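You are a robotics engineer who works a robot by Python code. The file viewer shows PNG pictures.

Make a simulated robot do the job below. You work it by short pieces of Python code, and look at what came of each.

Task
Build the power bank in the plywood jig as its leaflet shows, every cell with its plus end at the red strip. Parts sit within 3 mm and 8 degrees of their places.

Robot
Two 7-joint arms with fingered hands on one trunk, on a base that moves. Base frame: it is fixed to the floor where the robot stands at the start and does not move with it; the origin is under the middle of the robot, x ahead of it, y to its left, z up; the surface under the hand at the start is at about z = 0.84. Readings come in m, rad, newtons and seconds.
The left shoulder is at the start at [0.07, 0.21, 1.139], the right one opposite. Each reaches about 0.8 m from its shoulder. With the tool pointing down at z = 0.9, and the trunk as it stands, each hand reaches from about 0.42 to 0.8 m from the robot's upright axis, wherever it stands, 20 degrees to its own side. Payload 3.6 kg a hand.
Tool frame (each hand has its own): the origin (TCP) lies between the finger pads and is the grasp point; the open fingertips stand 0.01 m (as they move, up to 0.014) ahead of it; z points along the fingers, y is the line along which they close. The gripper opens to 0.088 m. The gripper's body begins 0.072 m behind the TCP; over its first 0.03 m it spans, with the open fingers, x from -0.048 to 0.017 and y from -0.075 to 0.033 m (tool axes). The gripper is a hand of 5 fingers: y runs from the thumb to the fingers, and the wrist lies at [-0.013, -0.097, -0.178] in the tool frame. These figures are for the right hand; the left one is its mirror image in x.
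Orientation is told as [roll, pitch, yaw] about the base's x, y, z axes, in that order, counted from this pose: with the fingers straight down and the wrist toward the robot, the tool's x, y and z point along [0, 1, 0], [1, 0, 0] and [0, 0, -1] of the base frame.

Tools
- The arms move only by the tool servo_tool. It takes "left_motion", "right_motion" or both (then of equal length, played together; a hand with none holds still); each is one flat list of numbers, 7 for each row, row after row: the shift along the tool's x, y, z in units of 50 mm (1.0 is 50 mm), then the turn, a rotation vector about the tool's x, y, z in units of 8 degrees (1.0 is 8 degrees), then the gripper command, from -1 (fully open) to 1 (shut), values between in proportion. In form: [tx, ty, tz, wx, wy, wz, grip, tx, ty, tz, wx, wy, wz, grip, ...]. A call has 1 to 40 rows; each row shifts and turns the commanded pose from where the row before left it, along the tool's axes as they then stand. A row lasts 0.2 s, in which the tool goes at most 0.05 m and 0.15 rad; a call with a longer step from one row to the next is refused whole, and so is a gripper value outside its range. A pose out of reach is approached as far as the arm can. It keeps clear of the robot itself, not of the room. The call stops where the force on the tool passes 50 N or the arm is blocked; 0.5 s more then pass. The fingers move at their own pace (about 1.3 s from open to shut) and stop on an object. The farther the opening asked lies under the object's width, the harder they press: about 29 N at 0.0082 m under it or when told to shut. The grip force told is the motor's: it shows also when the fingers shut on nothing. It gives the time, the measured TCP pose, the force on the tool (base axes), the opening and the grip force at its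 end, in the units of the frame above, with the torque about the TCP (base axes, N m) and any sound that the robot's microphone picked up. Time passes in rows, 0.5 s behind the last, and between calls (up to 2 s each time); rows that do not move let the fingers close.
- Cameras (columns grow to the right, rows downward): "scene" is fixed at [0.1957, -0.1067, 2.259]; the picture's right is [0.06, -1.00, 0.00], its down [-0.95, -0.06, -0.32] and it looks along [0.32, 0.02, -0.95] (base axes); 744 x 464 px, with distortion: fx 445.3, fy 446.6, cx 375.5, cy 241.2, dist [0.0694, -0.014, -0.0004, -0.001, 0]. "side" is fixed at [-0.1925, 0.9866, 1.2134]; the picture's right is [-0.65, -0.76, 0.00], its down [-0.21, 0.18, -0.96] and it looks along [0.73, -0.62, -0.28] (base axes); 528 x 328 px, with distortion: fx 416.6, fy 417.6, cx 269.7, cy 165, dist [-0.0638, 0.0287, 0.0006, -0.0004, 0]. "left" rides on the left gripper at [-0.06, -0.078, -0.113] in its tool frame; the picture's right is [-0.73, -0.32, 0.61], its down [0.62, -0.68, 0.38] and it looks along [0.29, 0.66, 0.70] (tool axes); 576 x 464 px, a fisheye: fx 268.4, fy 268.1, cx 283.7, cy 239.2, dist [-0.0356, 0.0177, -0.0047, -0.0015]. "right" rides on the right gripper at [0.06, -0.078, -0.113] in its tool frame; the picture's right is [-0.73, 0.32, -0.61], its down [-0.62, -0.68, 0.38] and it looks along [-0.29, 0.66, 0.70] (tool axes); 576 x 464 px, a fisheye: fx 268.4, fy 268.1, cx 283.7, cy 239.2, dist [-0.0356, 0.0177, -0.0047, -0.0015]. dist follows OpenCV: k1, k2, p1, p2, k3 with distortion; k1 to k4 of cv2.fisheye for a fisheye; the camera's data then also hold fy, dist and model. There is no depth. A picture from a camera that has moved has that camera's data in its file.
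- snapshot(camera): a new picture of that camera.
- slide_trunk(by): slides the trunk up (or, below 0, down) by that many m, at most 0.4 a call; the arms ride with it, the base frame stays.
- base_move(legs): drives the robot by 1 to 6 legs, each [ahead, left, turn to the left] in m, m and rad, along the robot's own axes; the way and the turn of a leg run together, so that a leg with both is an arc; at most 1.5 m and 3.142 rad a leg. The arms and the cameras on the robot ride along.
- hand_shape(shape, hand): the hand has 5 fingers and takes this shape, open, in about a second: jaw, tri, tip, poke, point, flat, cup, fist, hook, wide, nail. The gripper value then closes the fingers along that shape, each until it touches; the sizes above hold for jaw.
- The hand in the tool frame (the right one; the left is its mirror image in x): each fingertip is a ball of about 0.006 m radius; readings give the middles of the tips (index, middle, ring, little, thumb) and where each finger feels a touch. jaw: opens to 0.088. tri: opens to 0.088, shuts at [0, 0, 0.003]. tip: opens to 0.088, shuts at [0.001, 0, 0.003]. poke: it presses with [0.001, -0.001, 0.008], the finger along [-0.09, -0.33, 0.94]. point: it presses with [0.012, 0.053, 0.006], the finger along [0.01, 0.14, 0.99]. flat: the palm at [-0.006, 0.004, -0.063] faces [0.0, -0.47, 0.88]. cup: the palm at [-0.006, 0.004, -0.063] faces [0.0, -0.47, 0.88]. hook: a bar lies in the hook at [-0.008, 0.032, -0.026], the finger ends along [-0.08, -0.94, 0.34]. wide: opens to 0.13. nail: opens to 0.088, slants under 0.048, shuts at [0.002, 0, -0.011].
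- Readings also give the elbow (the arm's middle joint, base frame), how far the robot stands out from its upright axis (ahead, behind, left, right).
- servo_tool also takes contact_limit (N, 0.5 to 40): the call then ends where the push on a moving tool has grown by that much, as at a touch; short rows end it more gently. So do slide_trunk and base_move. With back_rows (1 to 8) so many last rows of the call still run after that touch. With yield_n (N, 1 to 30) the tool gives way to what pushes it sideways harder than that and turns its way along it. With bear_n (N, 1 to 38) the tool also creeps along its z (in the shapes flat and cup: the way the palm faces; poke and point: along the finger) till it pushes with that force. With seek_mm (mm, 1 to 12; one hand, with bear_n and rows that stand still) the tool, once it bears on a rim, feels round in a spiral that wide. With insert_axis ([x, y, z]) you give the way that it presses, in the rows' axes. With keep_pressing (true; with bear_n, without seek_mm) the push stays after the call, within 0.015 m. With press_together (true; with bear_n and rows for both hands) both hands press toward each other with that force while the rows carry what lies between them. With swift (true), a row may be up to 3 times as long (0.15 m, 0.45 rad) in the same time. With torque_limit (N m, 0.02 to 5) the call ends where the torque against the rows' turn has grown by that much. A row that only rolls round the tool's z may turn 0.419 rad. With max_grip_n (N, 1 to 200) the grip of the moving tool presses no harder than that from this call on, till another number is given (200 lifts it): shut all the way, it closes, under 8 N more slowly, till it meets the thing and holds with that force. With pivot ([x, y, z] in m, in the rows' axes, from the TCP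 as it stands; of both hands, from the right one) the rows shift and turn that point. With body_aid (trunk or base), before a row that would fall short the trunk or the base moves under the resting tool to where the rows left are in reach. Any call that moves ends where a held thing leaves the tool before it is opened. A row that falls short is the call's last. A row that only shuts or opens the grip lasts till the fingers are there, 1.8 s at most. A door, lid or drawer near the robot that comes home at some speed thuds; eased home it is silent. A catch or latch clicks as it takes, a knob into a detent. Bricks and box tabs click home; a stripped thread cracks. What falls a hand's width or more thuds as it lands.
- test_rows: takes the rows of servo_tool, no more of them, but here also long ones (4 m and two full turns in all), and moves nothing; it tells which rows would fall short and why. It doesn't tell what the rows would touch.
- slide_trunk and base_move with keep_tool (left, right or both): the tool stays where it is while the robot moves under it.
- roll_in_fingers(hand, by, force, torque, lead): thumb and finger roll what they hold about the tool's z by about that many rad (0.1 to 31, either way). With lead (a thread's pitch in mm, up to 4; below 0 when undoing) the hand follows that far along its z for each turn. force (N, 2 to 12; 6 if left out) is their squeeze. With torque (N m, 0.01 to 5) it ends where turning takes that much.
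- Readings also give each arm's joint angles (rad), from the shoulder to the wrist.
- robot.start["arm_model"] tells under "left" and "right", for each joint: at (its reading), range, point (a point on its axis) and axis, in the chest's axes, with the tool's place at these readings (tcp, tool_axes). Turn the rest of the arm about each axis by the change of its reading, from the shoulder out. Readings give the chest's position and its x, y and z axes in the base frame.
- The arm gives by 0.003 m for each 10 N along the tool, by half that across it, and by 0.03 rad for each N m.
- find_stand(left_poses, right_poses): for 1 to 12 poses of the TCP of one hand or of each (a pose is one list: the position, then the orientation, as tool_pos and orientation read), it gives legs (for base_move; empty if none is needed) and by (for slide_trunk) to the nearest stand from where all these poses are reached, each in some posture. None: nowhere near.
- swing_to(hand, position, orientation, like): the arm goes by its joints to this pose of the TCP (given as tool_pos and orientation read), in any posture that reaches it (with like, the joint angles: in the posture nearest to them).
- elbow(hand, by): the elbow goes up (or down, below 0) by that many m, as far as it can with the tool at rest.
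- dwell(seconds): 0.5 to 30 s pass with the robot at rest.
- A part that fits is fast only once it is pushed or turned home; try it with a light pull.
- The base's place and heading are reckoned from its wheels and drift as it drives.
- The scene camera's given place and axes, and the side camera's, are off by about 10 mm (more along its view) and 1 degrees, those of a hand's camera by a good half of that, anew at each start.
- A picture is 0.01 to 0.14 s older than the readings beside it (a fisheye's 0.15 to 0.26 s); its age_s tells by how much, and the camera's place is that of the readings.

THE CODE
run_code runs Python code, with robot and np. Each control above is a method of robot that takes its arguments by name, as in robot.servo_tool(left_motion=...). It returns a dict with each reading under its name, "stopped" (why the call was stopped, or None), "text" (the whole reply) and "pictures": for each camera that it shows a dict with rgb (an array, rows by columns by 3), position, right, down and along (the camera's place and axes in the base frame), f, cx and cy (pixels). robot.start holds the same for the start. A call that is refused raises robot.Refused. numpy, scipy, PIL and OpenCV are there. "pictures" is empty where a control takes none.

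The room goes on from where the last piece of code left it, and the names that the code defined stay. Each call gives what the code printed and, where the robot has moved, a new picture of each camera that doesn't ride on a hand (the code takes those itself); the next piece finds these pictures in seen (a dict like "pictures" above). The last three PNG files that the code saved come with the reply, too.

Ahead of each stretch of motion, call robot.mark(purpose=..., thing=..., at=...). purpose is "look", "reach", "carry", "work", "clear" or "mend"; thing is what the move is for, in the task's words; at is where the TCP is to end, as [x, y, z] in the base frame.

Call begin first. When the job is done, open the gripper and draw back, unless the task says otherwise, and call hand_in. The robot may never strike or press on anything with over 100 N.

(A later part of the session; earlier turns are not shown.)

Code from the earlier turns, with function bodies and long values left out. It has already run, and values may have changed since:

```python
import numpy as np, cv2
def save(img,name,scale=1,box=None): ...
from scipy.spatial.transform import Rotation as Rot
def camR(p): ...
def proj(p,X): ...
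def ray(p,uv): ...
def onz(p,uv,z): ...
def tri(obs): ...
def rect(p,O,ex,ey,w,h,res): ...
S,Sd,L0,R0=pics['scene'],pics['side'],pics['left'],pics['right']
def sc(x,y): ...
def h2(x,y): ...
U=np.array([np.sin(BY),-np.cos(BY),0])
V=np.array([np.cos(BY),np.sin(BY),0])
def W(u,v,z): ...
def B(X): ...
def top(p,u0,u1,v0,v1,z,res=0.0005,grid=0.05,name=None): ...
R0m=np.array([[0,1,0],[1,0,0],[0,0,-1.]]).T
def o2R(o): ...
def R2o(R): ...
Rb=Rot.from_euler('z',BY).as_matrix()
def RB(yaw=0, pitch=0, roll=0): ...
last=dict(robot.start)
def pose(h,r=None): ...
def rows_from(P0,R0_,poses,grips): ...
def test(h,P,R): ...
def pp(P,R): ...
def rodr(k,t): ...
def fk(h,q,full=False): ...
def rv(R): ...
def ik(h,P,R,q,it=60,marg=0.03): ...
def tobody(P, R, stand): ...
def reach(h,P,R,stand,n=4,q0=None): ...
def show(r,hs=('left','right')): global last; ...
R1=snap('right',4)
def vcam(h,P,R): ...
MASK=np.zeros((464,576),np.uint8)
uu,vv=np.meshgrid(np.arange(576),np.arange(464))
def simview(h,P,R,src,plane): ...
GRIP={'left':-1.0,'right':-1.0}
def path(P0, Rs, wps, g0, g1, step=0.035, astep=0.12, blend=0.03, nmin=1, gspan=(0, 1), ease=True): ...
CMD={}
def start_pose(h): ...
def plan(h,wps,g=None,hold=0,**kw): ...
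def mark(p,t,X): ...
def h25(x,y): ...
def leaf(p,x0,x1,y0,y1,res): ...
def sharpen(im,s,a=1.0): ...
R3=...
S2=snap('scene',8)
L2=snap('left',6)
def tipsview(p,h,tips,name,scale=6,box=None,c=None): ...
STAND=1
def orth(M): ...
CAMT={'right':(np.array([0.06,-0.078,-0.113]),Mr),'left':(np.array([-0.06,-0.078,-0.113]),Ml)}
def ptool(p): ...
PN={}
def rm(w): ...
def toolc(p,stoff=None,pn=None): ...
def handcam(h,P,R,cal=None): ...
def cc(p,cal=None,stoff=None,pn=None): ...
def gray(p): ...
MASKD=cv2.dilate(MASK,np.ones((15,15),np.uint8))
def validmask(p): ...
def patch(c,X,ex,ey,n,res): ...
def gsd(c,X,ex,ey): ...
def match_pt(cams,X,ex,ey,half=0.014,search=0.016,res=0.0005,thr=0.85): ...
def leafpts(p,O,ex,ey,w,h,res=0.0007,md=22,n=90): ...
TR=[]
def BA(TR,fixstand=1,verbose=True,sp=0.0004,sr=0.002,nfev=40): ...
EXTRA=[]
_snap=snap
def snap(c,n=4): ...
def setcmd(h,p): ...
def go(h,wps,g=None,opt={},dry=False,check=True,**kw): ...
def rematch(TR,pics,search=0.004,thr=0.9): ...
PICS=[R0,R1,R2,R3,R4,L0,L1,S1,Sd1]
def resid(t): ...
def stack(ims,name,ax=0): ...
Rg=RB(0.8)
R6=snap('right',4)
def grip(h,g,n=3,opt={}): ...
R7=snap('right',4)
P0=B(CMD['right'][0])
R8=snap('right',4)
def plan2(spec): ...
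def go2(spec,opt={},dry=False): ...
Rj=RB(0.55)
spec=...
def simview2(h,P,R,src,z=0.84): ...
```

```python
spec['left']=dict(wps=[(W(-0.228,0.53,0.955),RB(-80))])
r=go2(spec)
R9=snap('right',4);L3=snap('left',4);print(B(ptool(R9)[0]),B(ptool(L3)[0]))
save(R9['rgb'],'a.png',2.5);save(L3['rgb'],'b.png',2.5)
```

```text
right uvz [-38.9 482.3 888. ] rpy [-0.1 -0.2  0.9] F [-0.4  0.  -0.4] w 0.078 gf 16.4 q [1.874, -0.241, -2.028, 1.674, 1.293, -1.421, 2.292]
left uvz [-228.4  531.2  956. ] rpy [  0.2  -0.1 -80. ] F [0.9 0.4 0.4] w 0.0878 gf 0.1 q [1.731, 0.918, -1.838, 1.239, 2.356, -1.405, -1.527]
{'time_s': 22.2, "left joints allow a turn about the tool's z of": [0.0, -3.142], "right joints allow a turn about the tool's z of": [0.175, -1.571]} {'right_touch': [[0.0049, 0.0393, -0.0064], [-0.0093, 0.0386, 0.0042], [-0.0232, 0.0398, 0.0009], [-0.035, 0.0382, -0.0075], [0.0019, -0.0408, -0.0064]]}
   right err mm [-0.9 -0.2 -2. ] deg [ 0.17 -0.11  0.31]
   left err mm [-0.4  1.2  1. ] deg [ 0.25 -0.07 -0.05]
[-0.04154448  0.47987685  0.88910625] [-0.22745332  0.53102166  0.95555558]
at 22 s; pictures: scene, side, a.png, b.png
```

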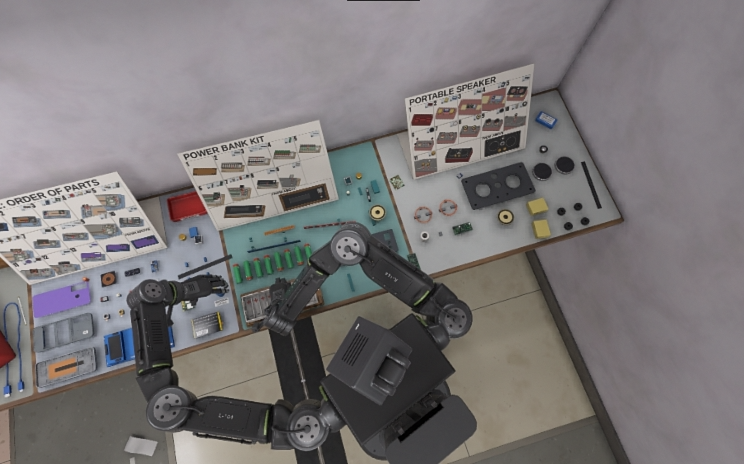

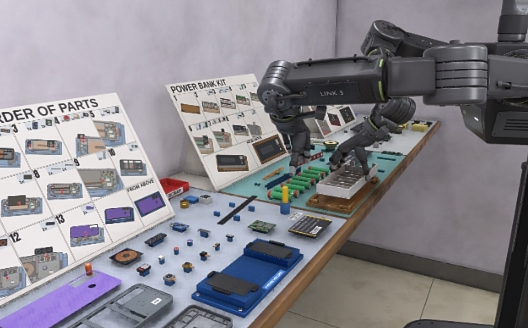

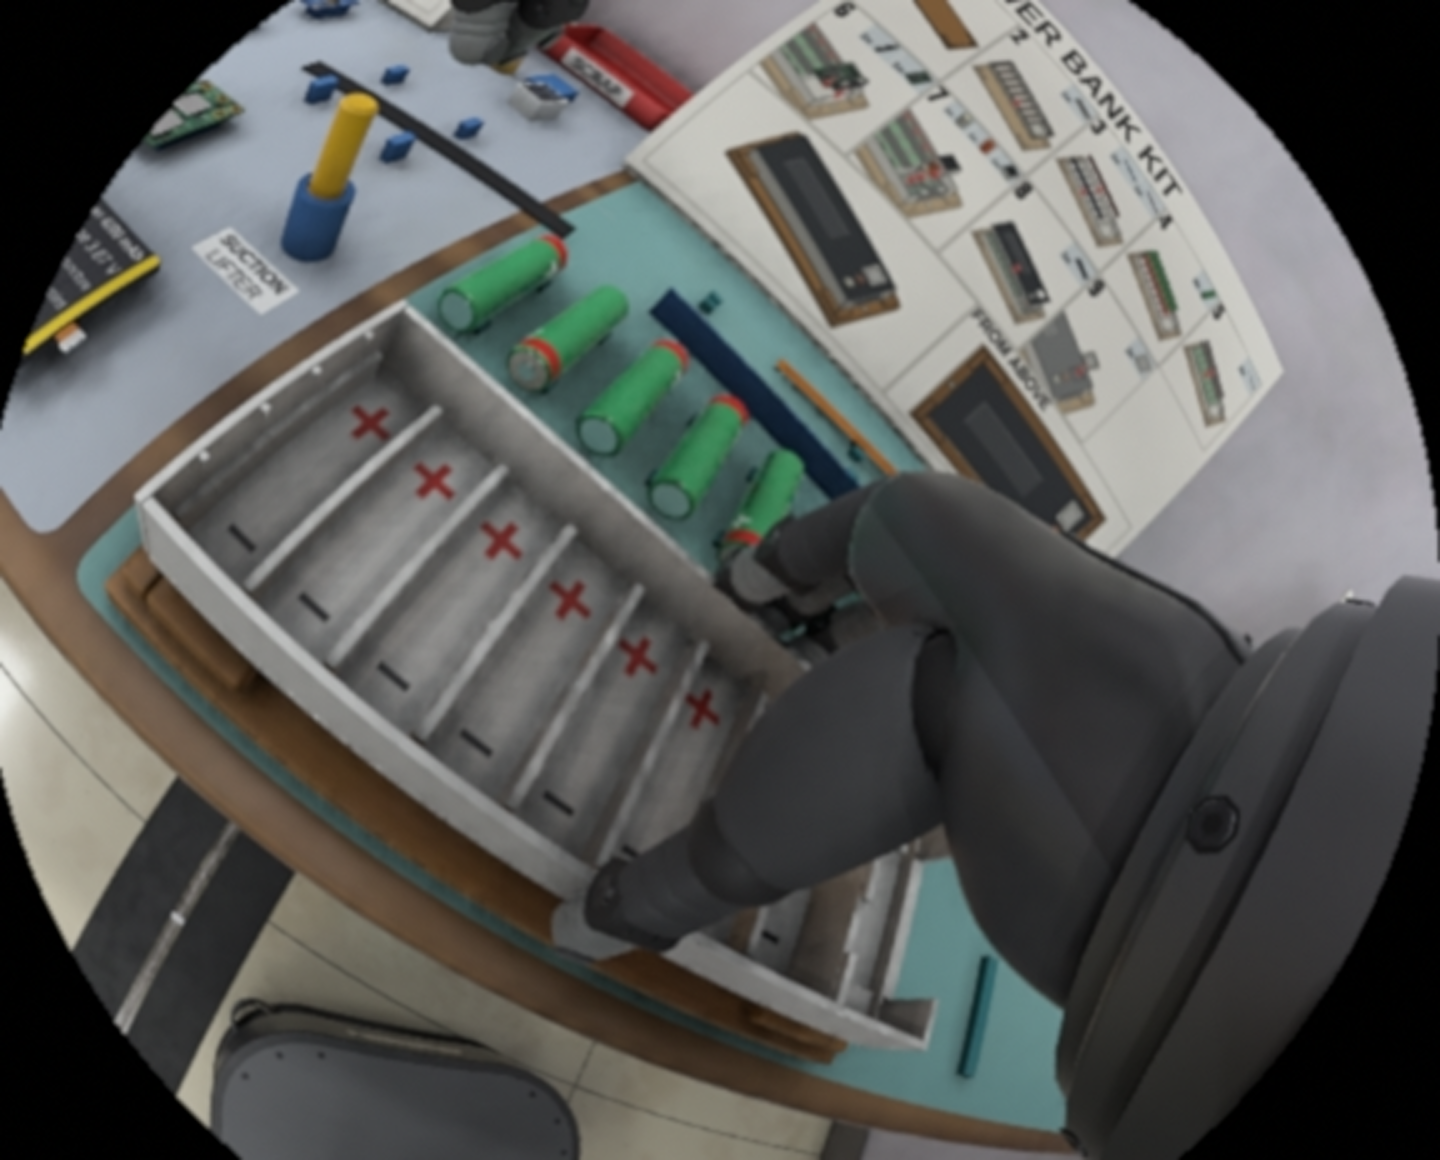

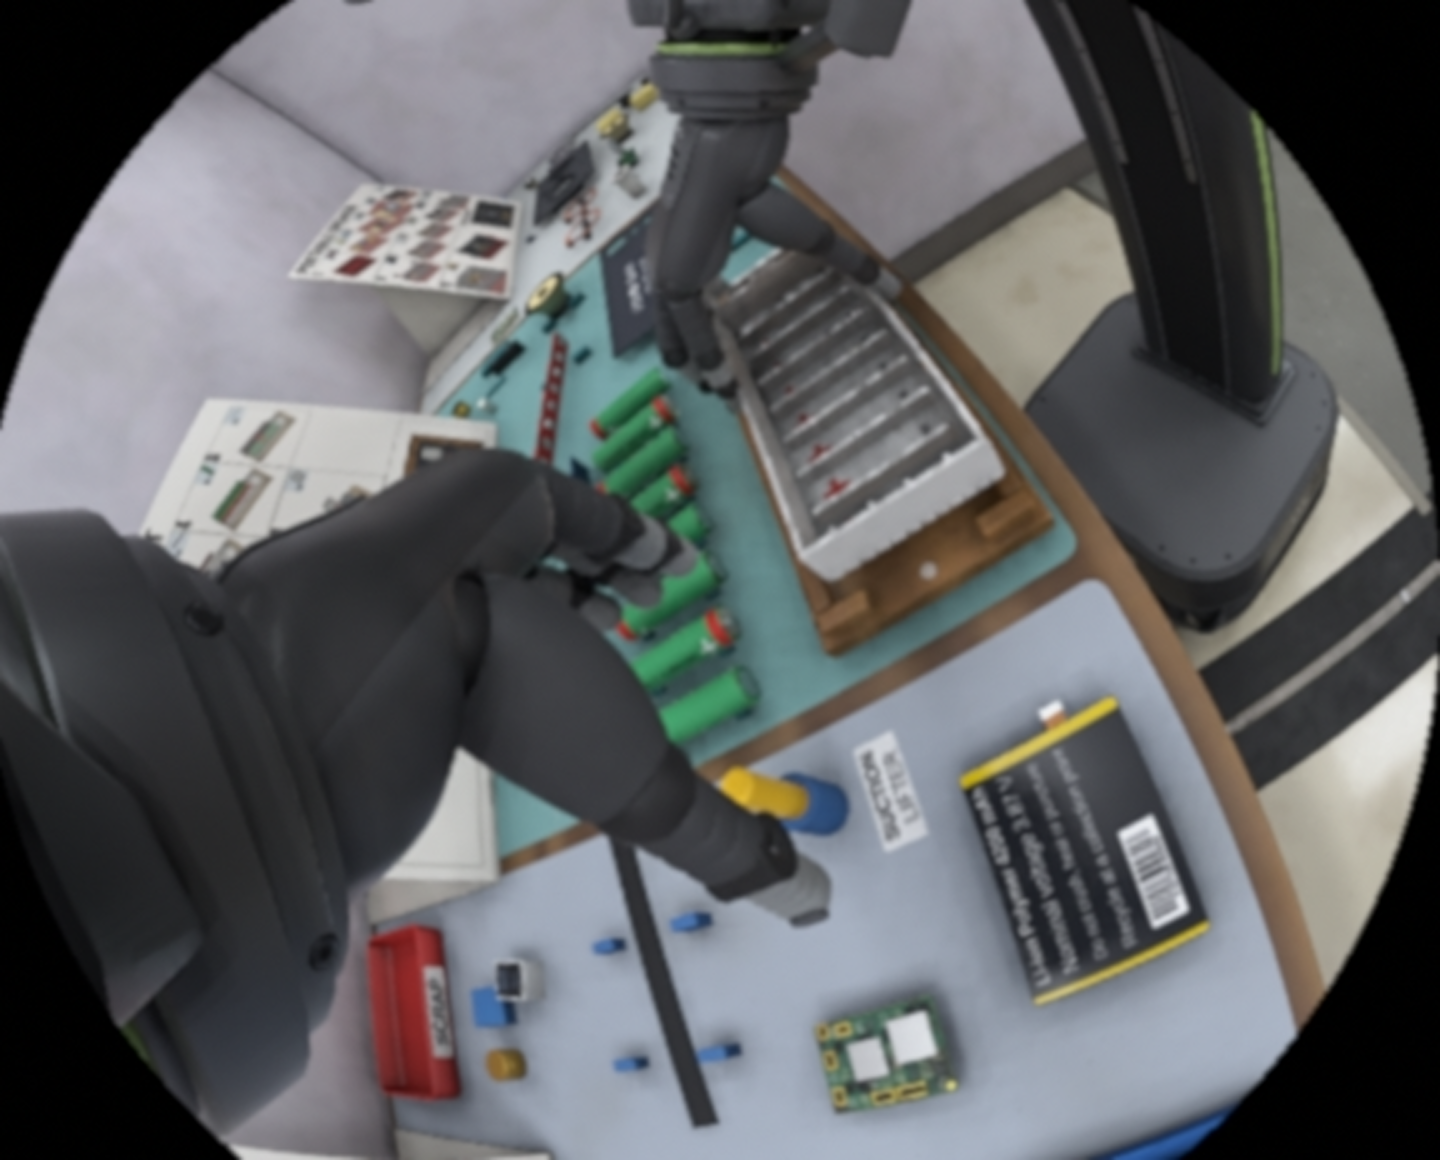

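```python
R9b=snap('right',4);L3b=snap('left',4);print(B(ptool(R9b)[0]),B(ptool(L3b)[0]),R9b['noise'],R9['noise'])
def toolview(p,x0,x1,y0,y1,z,res=0.00025,grid=0.01):
    # view in tool frame as seen from above with tool y up, tool x to the left
    c=dict(p);c.update(handcam(p['cam'],np.zeros(3),np.eye(3)))
    im=rect(c,np.array([x1,y1,z]),np.array([-1.,0,0]),np.array([0,-1.,0]),x1-x0,y1-y0,res).copy()
    for x in np.arange(np.ceil(x0/grid)*grid,x1,grid):
        i=int(round((x1-x)/res));cv2.putText(im,'%.0f'%(x*1000),(i+2,12),0,0.35,(255,255,0),1)
        for y in np.arange(np.ceil(y0/grid)*grid,y1,grid): cv2.drawMarker(im,(i,int(round((y1-y)/res))),(255,255,0),0,5,1)
    for y in np.arange(np.ceil(y0/grid)*grid,y1,grid): cv2.putText(im,'%.0f'%(y*1000),(2,int(round((y1-y)/res))),0,0.35,(255,255,0),1)
    return im
def addmask(p,poly):
    m=(1-MASKD if p['cam']=='right' else validmask(p)).copy();cv2.fillPoly(m,[(np.array(poly)/2.5).astype(np.int32)],0);p['mask']=m
traypoly=[(400,280),(900,560),(960,1070),(560,950),(120,560),(120,490)]
for p in (R8,R9,R9b):addmask(p,traypoly)
addmask(L3b,[(620,0),(920,0),(920,290),(1020,480),(830,600),(650,380)])
PICS+=[R6,R8,R9b,L3b]
cams=[cc(p) for p in PICS]
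for u,v,z,hf in [(-0.226,0.547,0.835,.009),(-0.21,0.537,0.835,.009),(-0.24,0.537,0.835,.009),(-0.285,0.49,0.848,0.015),(-0.26,0.47,0.848,0.015),(-0.235,0.475,0.848,0.012),(-0.195,0.44,0.835,0.014),(-0.26,0.77,0.85,0.014),(-0.31,0.79,0.845,0.014),(0.415,0.785,0.837,0.012),(0.43,0.785,0.837,0.012),(0.322,0.745,0.852,0.01),(0.323,0.768,0.852,0.01),(0.355,0.78,0.843,0.028)]:
    X=W(u,v,z);o=match_pt(cams,X,U,V,half=hf,search=0.007,thr=0.85)
    if o:TR.append(dict(X=X,obs=o,axes=(U,V),half=hf,sig=0.5,name=(u,v),until=1e9))
rematch(TR,PICS,search=0.007,thr=0.88);BA(TR);rematch(TR,PICS,thr=0.88);BA(TR)
print({i:np.round(np.r_[B(PN[i][:3])*1000,np.degrees(PN[i][3:])],2).tolist() for i in PN})
save(toolview(R6,-0.12,0.125,-0.055,0.055,-0.009,0.00018),'a.png')
```

```text
[-0.04154448  0.47987685  0.88910625] [-0.22745332  0.53102166  0.95555558] 1.742156744003296 5.147342681884766
left [ -3.3 -11.6  -0.1] +- [0.7 0.9 3.5] [ 0.03  0.38 -0.04] +- [0.12 0.09 0.11]
right [-7.   1.6 -0.1] +- [0.8 0.7 3.5] [ 0.31 -0.59  0.04] +- [0.09 0.08 0.07]
scene [-3.8 -6.1  8.3] +- [4.7 4.  4.1] [-0.08  0.75  0.15] +- [0.15 0.18 0.11]
side [-1.9  1.1 -6.9] +- [1.8 1.9 4. ] [0.68 0.29 0.26] +- [0.09 0.12 0.09]
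it 9 stands {0: [-2.4, -2.7, 5.3]} med px {0: 0.07, 1: 0.09, 2: 0.1, 3: 0.16, 4: 0.08, 5: 0.13, 9: 0.08, 10: 0.09, 13: 0.15, 14: 0.08, 17: 0.16, 20: 0.08, 21: 0.2}
left [ -2.9 -10.1  -0.5] +- [0.6 0.7 3.5] [ 0.07  0.37 -0.08] +- [0.11 0.09 0.11]
right [-6.5  2.7 -0. ] +- [0.7 0.6 3.5] [ 0.29 -0.6   0.06] +- [0.08 0.08 0.07]
scene [-4.2 -5.2  8.3] +- [4.6 4.  4.1] [-0.07  0.71  0.1 ] +- [0.14 0.18 0.11]
side [-0.7  3.3 -7.5] +- [1.8 1.8 4. ] [0.67 0.27 0.2 ] +- [0.09 0.12 0.09]
it 10 stands {0: [-3.1, -1.5, 4.3]} med px {0: 0.07, 1: 0.11, 2: 0.11, 3: 0.17, 4: 0.07, 5: 0.13, 9: 0.08, 10: 0.09, 13: 0.14, 14: 0.08, 17: 0.18, 20: 0.07, 21: 0.16}
{0: [0.42, 0.01, -0.05, 0.03, 0.02, -0.06], 1: [-0.05, -0.08, -0.11, 0.02, 0.08, 0.0], 4: [-0.65, 0.2, -0.52, -0.08, 0.12, 0.08], 5: [-0.28, -0.52, 0.69, 0.02, 0.02, -0.04], 9: [0.18, 0.16, 0.35, 0.06, -0.19, -0.03], 10: [-0.18, -0.17, 0.28, 0.02, -0.14, -0.07], 13: [-0.81, -0.2, -0.4, 0.1, 0.06, 0.15], 14: [0.66, -0.21, 0.09, -0.04, -0.0, -0.03], 17: [0.22, 0.18, -0.07, -0.02, -0.04, 0.03], 20: [0.24, 0.8, -0.09, -0.13, -0.03, -0.09], 21: [0.26, -0.17, -0.17, 0.04, 0.1, 0.07]}
at 22 s; pictures: a.png
```

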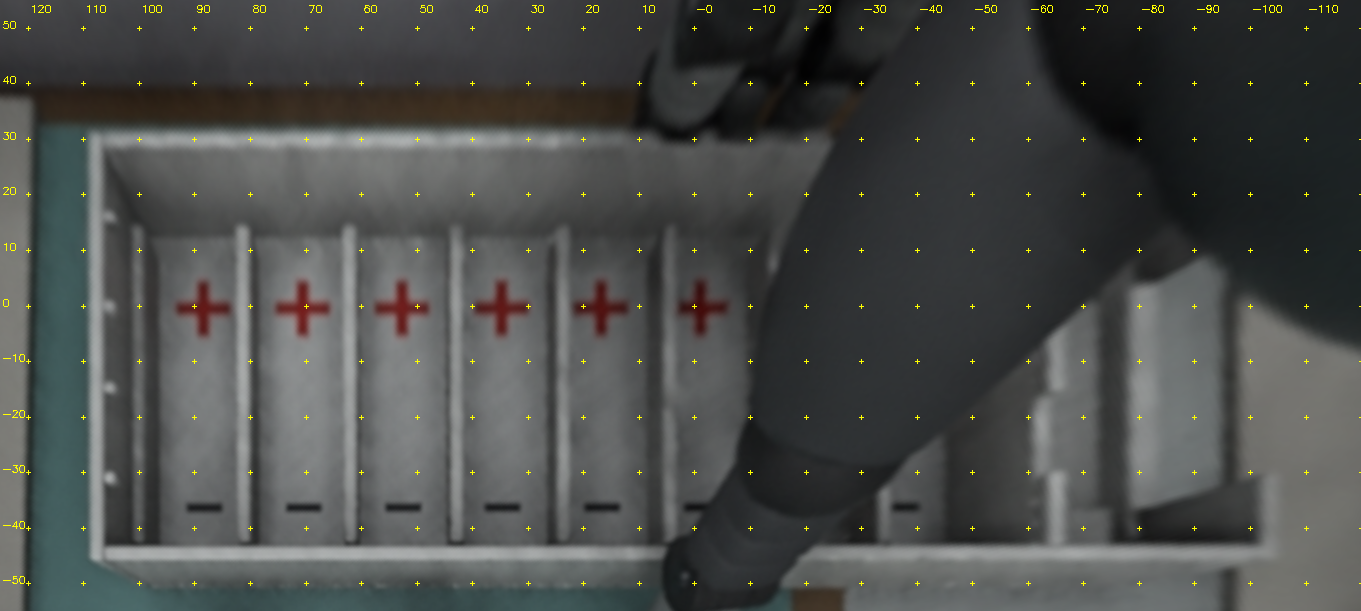

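```python
_snap0=_snap
def snap(c,n=4):
    prev=robot.snapshot(camera=c)['pictures'][c]['rgb'].astype(np.float32)
    for k in range(6):
        cur=robot.snapshot(camera=c)['pictures'][c]['rgb'].astype(np.float32)
        d=np.std(cv2.GaussianBlur(cur-prev,(0,0),1.5));prev=cur
        if d<0.7:break
    p=_snap0(c,n);p['stand']=STAND;p['settle']=k
    if c in CAMT:
        p['tips']=np.array(last[c+'_fingertips']);p['cmd']=CMD.get(c)
    return p
def tcam(h,cal=None): return handcam(h,np.zeros(3),np.eye(3),cal)
TC=[]  # (hand, pixel, z plane, axis, value, sigma)
c=tcam('right')
TC.append(('right',proj(c,np.array([0.001,-0.0444,-0.009])),-0.009,1,-0.0394,0.0004))
TC.append(('right',proj(c,np.array([0.006,0.0302,-0.009])),-0.009,1,0.0385,0.0004))
def extra_tc(x,H,g,names):
    for h,q,z,ax,val,sg in TC:
        k=names.index(h)*6;f=lambda cal:onz(tcam(h,cal),q,z)[ax]-val
        cal=x[k:k+6].copy();r0=f(cal);J=np.array([(f(cal+1e-6*e)-r0)/1e-6 for e in np.eye(6)])
        H[k:k+6,k:k+6]+=np.outer(J,J)/sg**2;g[k:k+6]+=J*r0/sg**2
EXTRA[:]=[extra_tc]
BA(TR,sp=0.0007,sr=0.0025)
print([round((onz(tcam(h),q,z)[ax]-val)*1000,2) for h,q,z,ax,val,sg in TC])
print({i:np.round(np.r_[B(PN[i][:3])*1000,np.degrees(PN[i][3:])],2).tolist() for i in PN})
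for t in TR:
    if 'name' in t: print(t['name'],np.round(B(t['X'])*1000,1),resid(t))
stack([toolview(R6,-0.12,0.125,-0.055,0.055,-0.009,0.00018),toolview(R9b,-0.12,0.125,-0.055,0.055,-0.0067,0.00018)],'a.png')
tipsview(R3,'right',robot.start['right_fingertips'],'b.png',4,c=tcam('right'))
tipsview(L2,'left',robot.start['left_fingertips'],'c.png',4,c=tcam('left'))
```

```text
left [-2.9 -8.7 -6. ] +- [0.8 0.9 1.3] [ 0.1   0.32 -0.26] +- [0.13 0.12 0.13]
right [-6.   5.4 -5.7] +- [0.9 0.5 0.7] [ 0.35 -0.67 -0.02] +- [0.11 0.1  0.09]
scene [-2.  -3.4 15. ] +- [4.7 4.2 2.6] [-0.14  0.71  0.2 ] +- [0.15 0.19 0.12]
side [-0.7  4.  -2.8] +- [2.1 2.1 2.6] [0.59 0.29 0.3 ] +- [0.11 0.13 0.1 ]
it 10 stands {0: [-3.2, -0.3, 3.4]} med px {0: 0.06, 1: 0.11, 2: 0.1, 3: 0.17, 4: 0.07, 5: 0.13, 9: 0.07, 10: 0.08, 13: 0.12, 14: 0.09, 17: 0.15, 20: 0.07, 21: 0.11}
[np.float64(-0.6), np.float64(0.09)]
{0: [1.15, 0.03, -0.06, 0.05, 0.03, -0.04], 1: [0.36, 0.33, -0.29, -0.0, 0.08, -0.07], 4: [-1.01, -0.25, -0.82, -0.1, 0.1, 0.07], 5: [-0.57, -0.77, 0.76, -0.01, 0.04, -0.05], 9: [0.14, 0.13, 0.82, 0.05, -0.19, 0.05], 10: [-0.15, -0.15, 0.39, -0.01, -0.14, -0.09], 13: [-1.67, -0.17, -0.52, 0.14, 0.08, 0.09], 14: [1.14, -0.24, 0.36, -0.02, -0.01, -0.04], 17: [0.33, 0.38, -0.2, -0.02, -0.04, 0.02], 20: [0.48, 0.41, -0.5, -0.13, -0.08, -0.1], 21: [-0.18, 0.29, -0.01, 0.06, 0.06, 0.17]}
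(0.272, 0.828) [271.3 828.3 860. ] [(13, 0.1), (2, 0.3)]
(0.301, 0.778) [301.4 785.6 839.8] [(17, 0.1), (13, 0.2), (9, 0.2), (10, 0.4)]
(0.072, 0.49) [ 70.3 494.9 848.9] [(9, 0.1), (0, 0.2), (2, 0.2), (10, 0.1)]
(-0.157, 0.49) [-156.6  496.5  849.2] [(10, 0.1), (1, 0.1), (0, 0.2), (2, 0.3)]
(0.2, 0.585) [201.3 591.6 850.4] [(0, 0.1), (9, 0.1), (2, 0.1), (10, 0.0)]
(0.25, 0.585) [252.8 589.8 850.7] [(9, 0.2), (0, 0.2), (2, 0.1), (10, 0.1)]
(0.335, 0.6) [335.7 604.3 851.2] [(2, 0.1), (9, 0.0)]
(-0.225, 0.535) [-225.5  544.3  839.7] [(20, 0.1), (10, 0.1), (1, 0.1), (2, 0.1), (0, 0.4), (3, 0.1)]
(-0.3, 0.465) [-302.1  469.9  852.1] [(1, 0.1), (2, 0.2), (3, 0.3)]
(-0.32, 0.565) [-325.3  572.4  848.3] [(2, 0.1), (1, 0.0), (0, 0.1)]
(-0.048, 0.72) [-46.6 726.9 839.7] [(4, 0.1), (0, 0.4), (9, 0.3), (10, 0.3), (20, 1.2), (1, 0.2)]
(-0.172, 0.672) [-177.2  678.   840.3] [(0, 0.3), (2, 0.2), (10, 0.2), (20, 0.1), (1, 0.2), (3, 0.4)]
(-0.34, 0.652) [-337.9  656.2  839.6] [(21, 0.2), (2, 0.1), (0, 0.3), (1, 0.3), (3, 0.3), (20, 1.2)]
(0.335, 0.685) [335.8 689.8 870. ] [(13, 0.0), (5, 0.2), (9, 0.4), (0, 0.2), (4, 0.2), (10, 0.2)]
(0.259, 0.778) [258.6 786.4 859.8] [(17, 0.1), (13, 0.1), (9, 0.2)]
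(-0.55, 0.71) [-554.9  721.   847.7] [(2, 0.2), (3, 0.1), (0, 0.2)]
(-0.18, 0.435) [-181.2  440.2  839. ] [(10, 0.1), (1, 0.1), (2, 0.1), (3, 0.2)]
(0.2837, 0.9247) [284.6 930.3 842.2] [(14, 0.1), (13, 0.1)]
(0.3059, 0.9248999999999999) [306.8 930.3 842.4] [(14, 0.0), (13, 0.0)]
(0.3281, 0.9251) [329.  930.4 842.6] [(14, 0.0), (13, 0.0)]
(0.3503, 0.9253) [351.5 930.9 842.1] [(14, 0.2), (13, 0.4)]
(0.3725, 0.9255) [374.3 932.1 840.7] [(14, 0.2), (13, 0.3)]
(-0.226, 0.547) [-226.   554.9  839.7] [(20, 0.2), (10, 0.1), (1, 0.2), (2, 0.1), (0, 0.5)]
(-0.21, 0.537) [-204.1  539.6  838.7] [(21, 0.2), (20, 0.3), (10, 0.2), (1, 0.3), (2, 0.2), (0, 0.3)]
(-0.24, 0.537) [-239.9  544.9  839.2] [(20, 0.0), (10, 0.2), (1, 0.2), (0, 0.0)]
(-0.285, 0.49) [-279.3  492.6  851.3] [(21, 0.0), (1, 0.0)]
(-0.31, 0.79) [-310.9  796.   851.6] [(2, 0.0), (0, 0.0)]
(0.415, 0.785) [416.2 792.5 840.1] [(17, 0.2), (5, 0.3), (0, 0.1)]
(0.43, 0.785) [429.7 792.  843.6] [(17, 0.1), (0, 0.4)]
(0.322, 0.745) [321.4 752.4 858.8] [(17, 0.2), (13, 0.2)]
at 22 s; pictures: a.png, b.png, c.png
```

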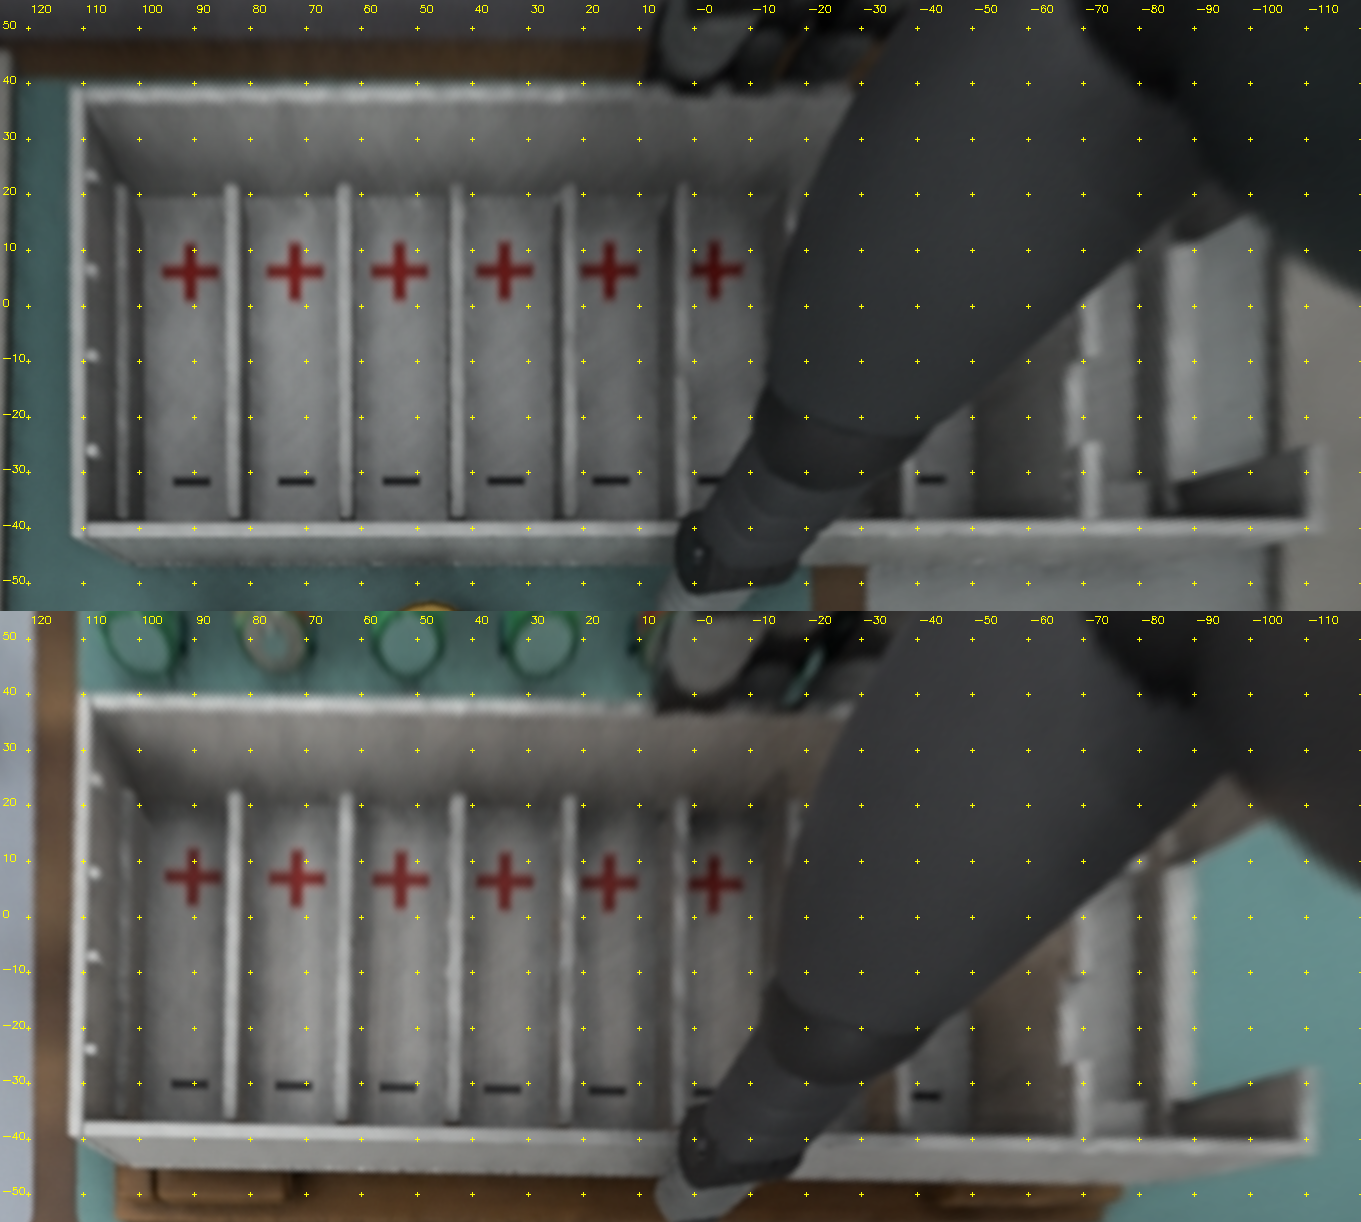

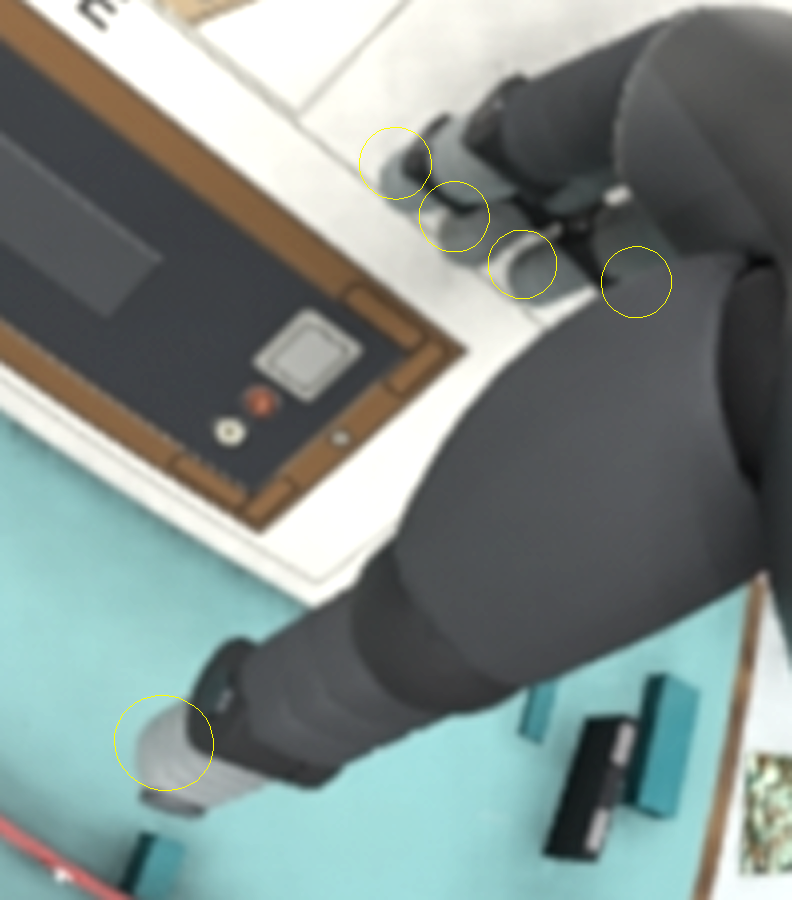

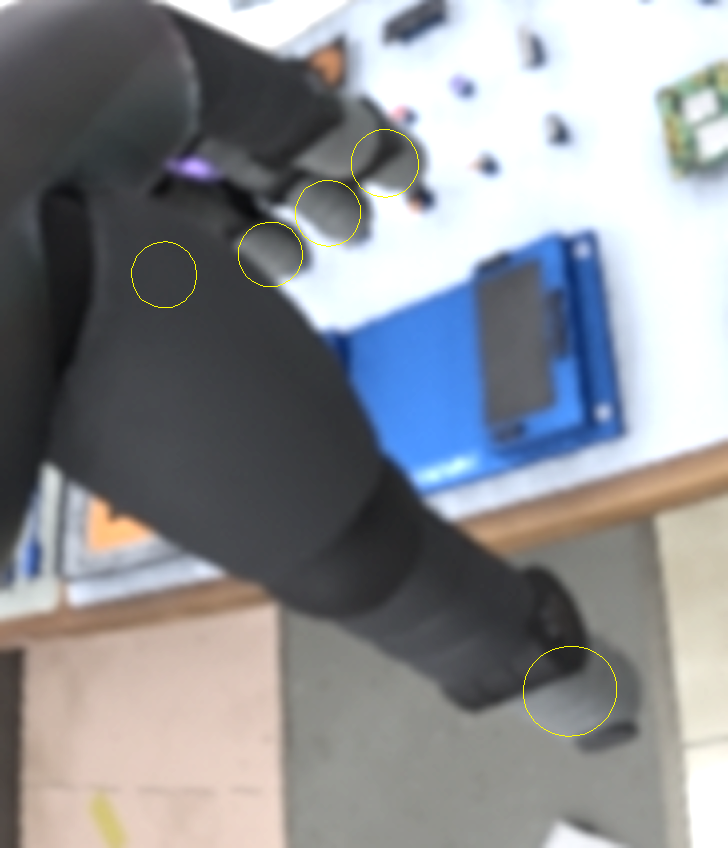

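```python
Pt,Rt=toolc(R9b);print(B(Pt),np.degrees(Rot.from_matrix(Rb.T@Rt@R0m.T).as_euler('xyz')))
zr=Pt[2]+0.0067
stack([top(cc(p),-0.18,0.10,0.425,0.545,zr,0.0002,grid=0.01) for p in (R9b,L3b)],'a.png')
stack([top(cc(p),-0.18,0.10,0.425,0.545,0.855,0.0002,grid=0.01) for p in (R9b,L3b)],'b.png')
stack([top(cc(p),-0.18,0.10,0.425,0.545,0.855,0.0002,grid=0.01) for p in (R1,L0)],'c.png')
```

```text
[-0.04106703  0.48029139  0.88860421] [-0.13400567  0.03108669  0.7369546 ]
at 22 s; pictures: a.png, b.png, c.png
```

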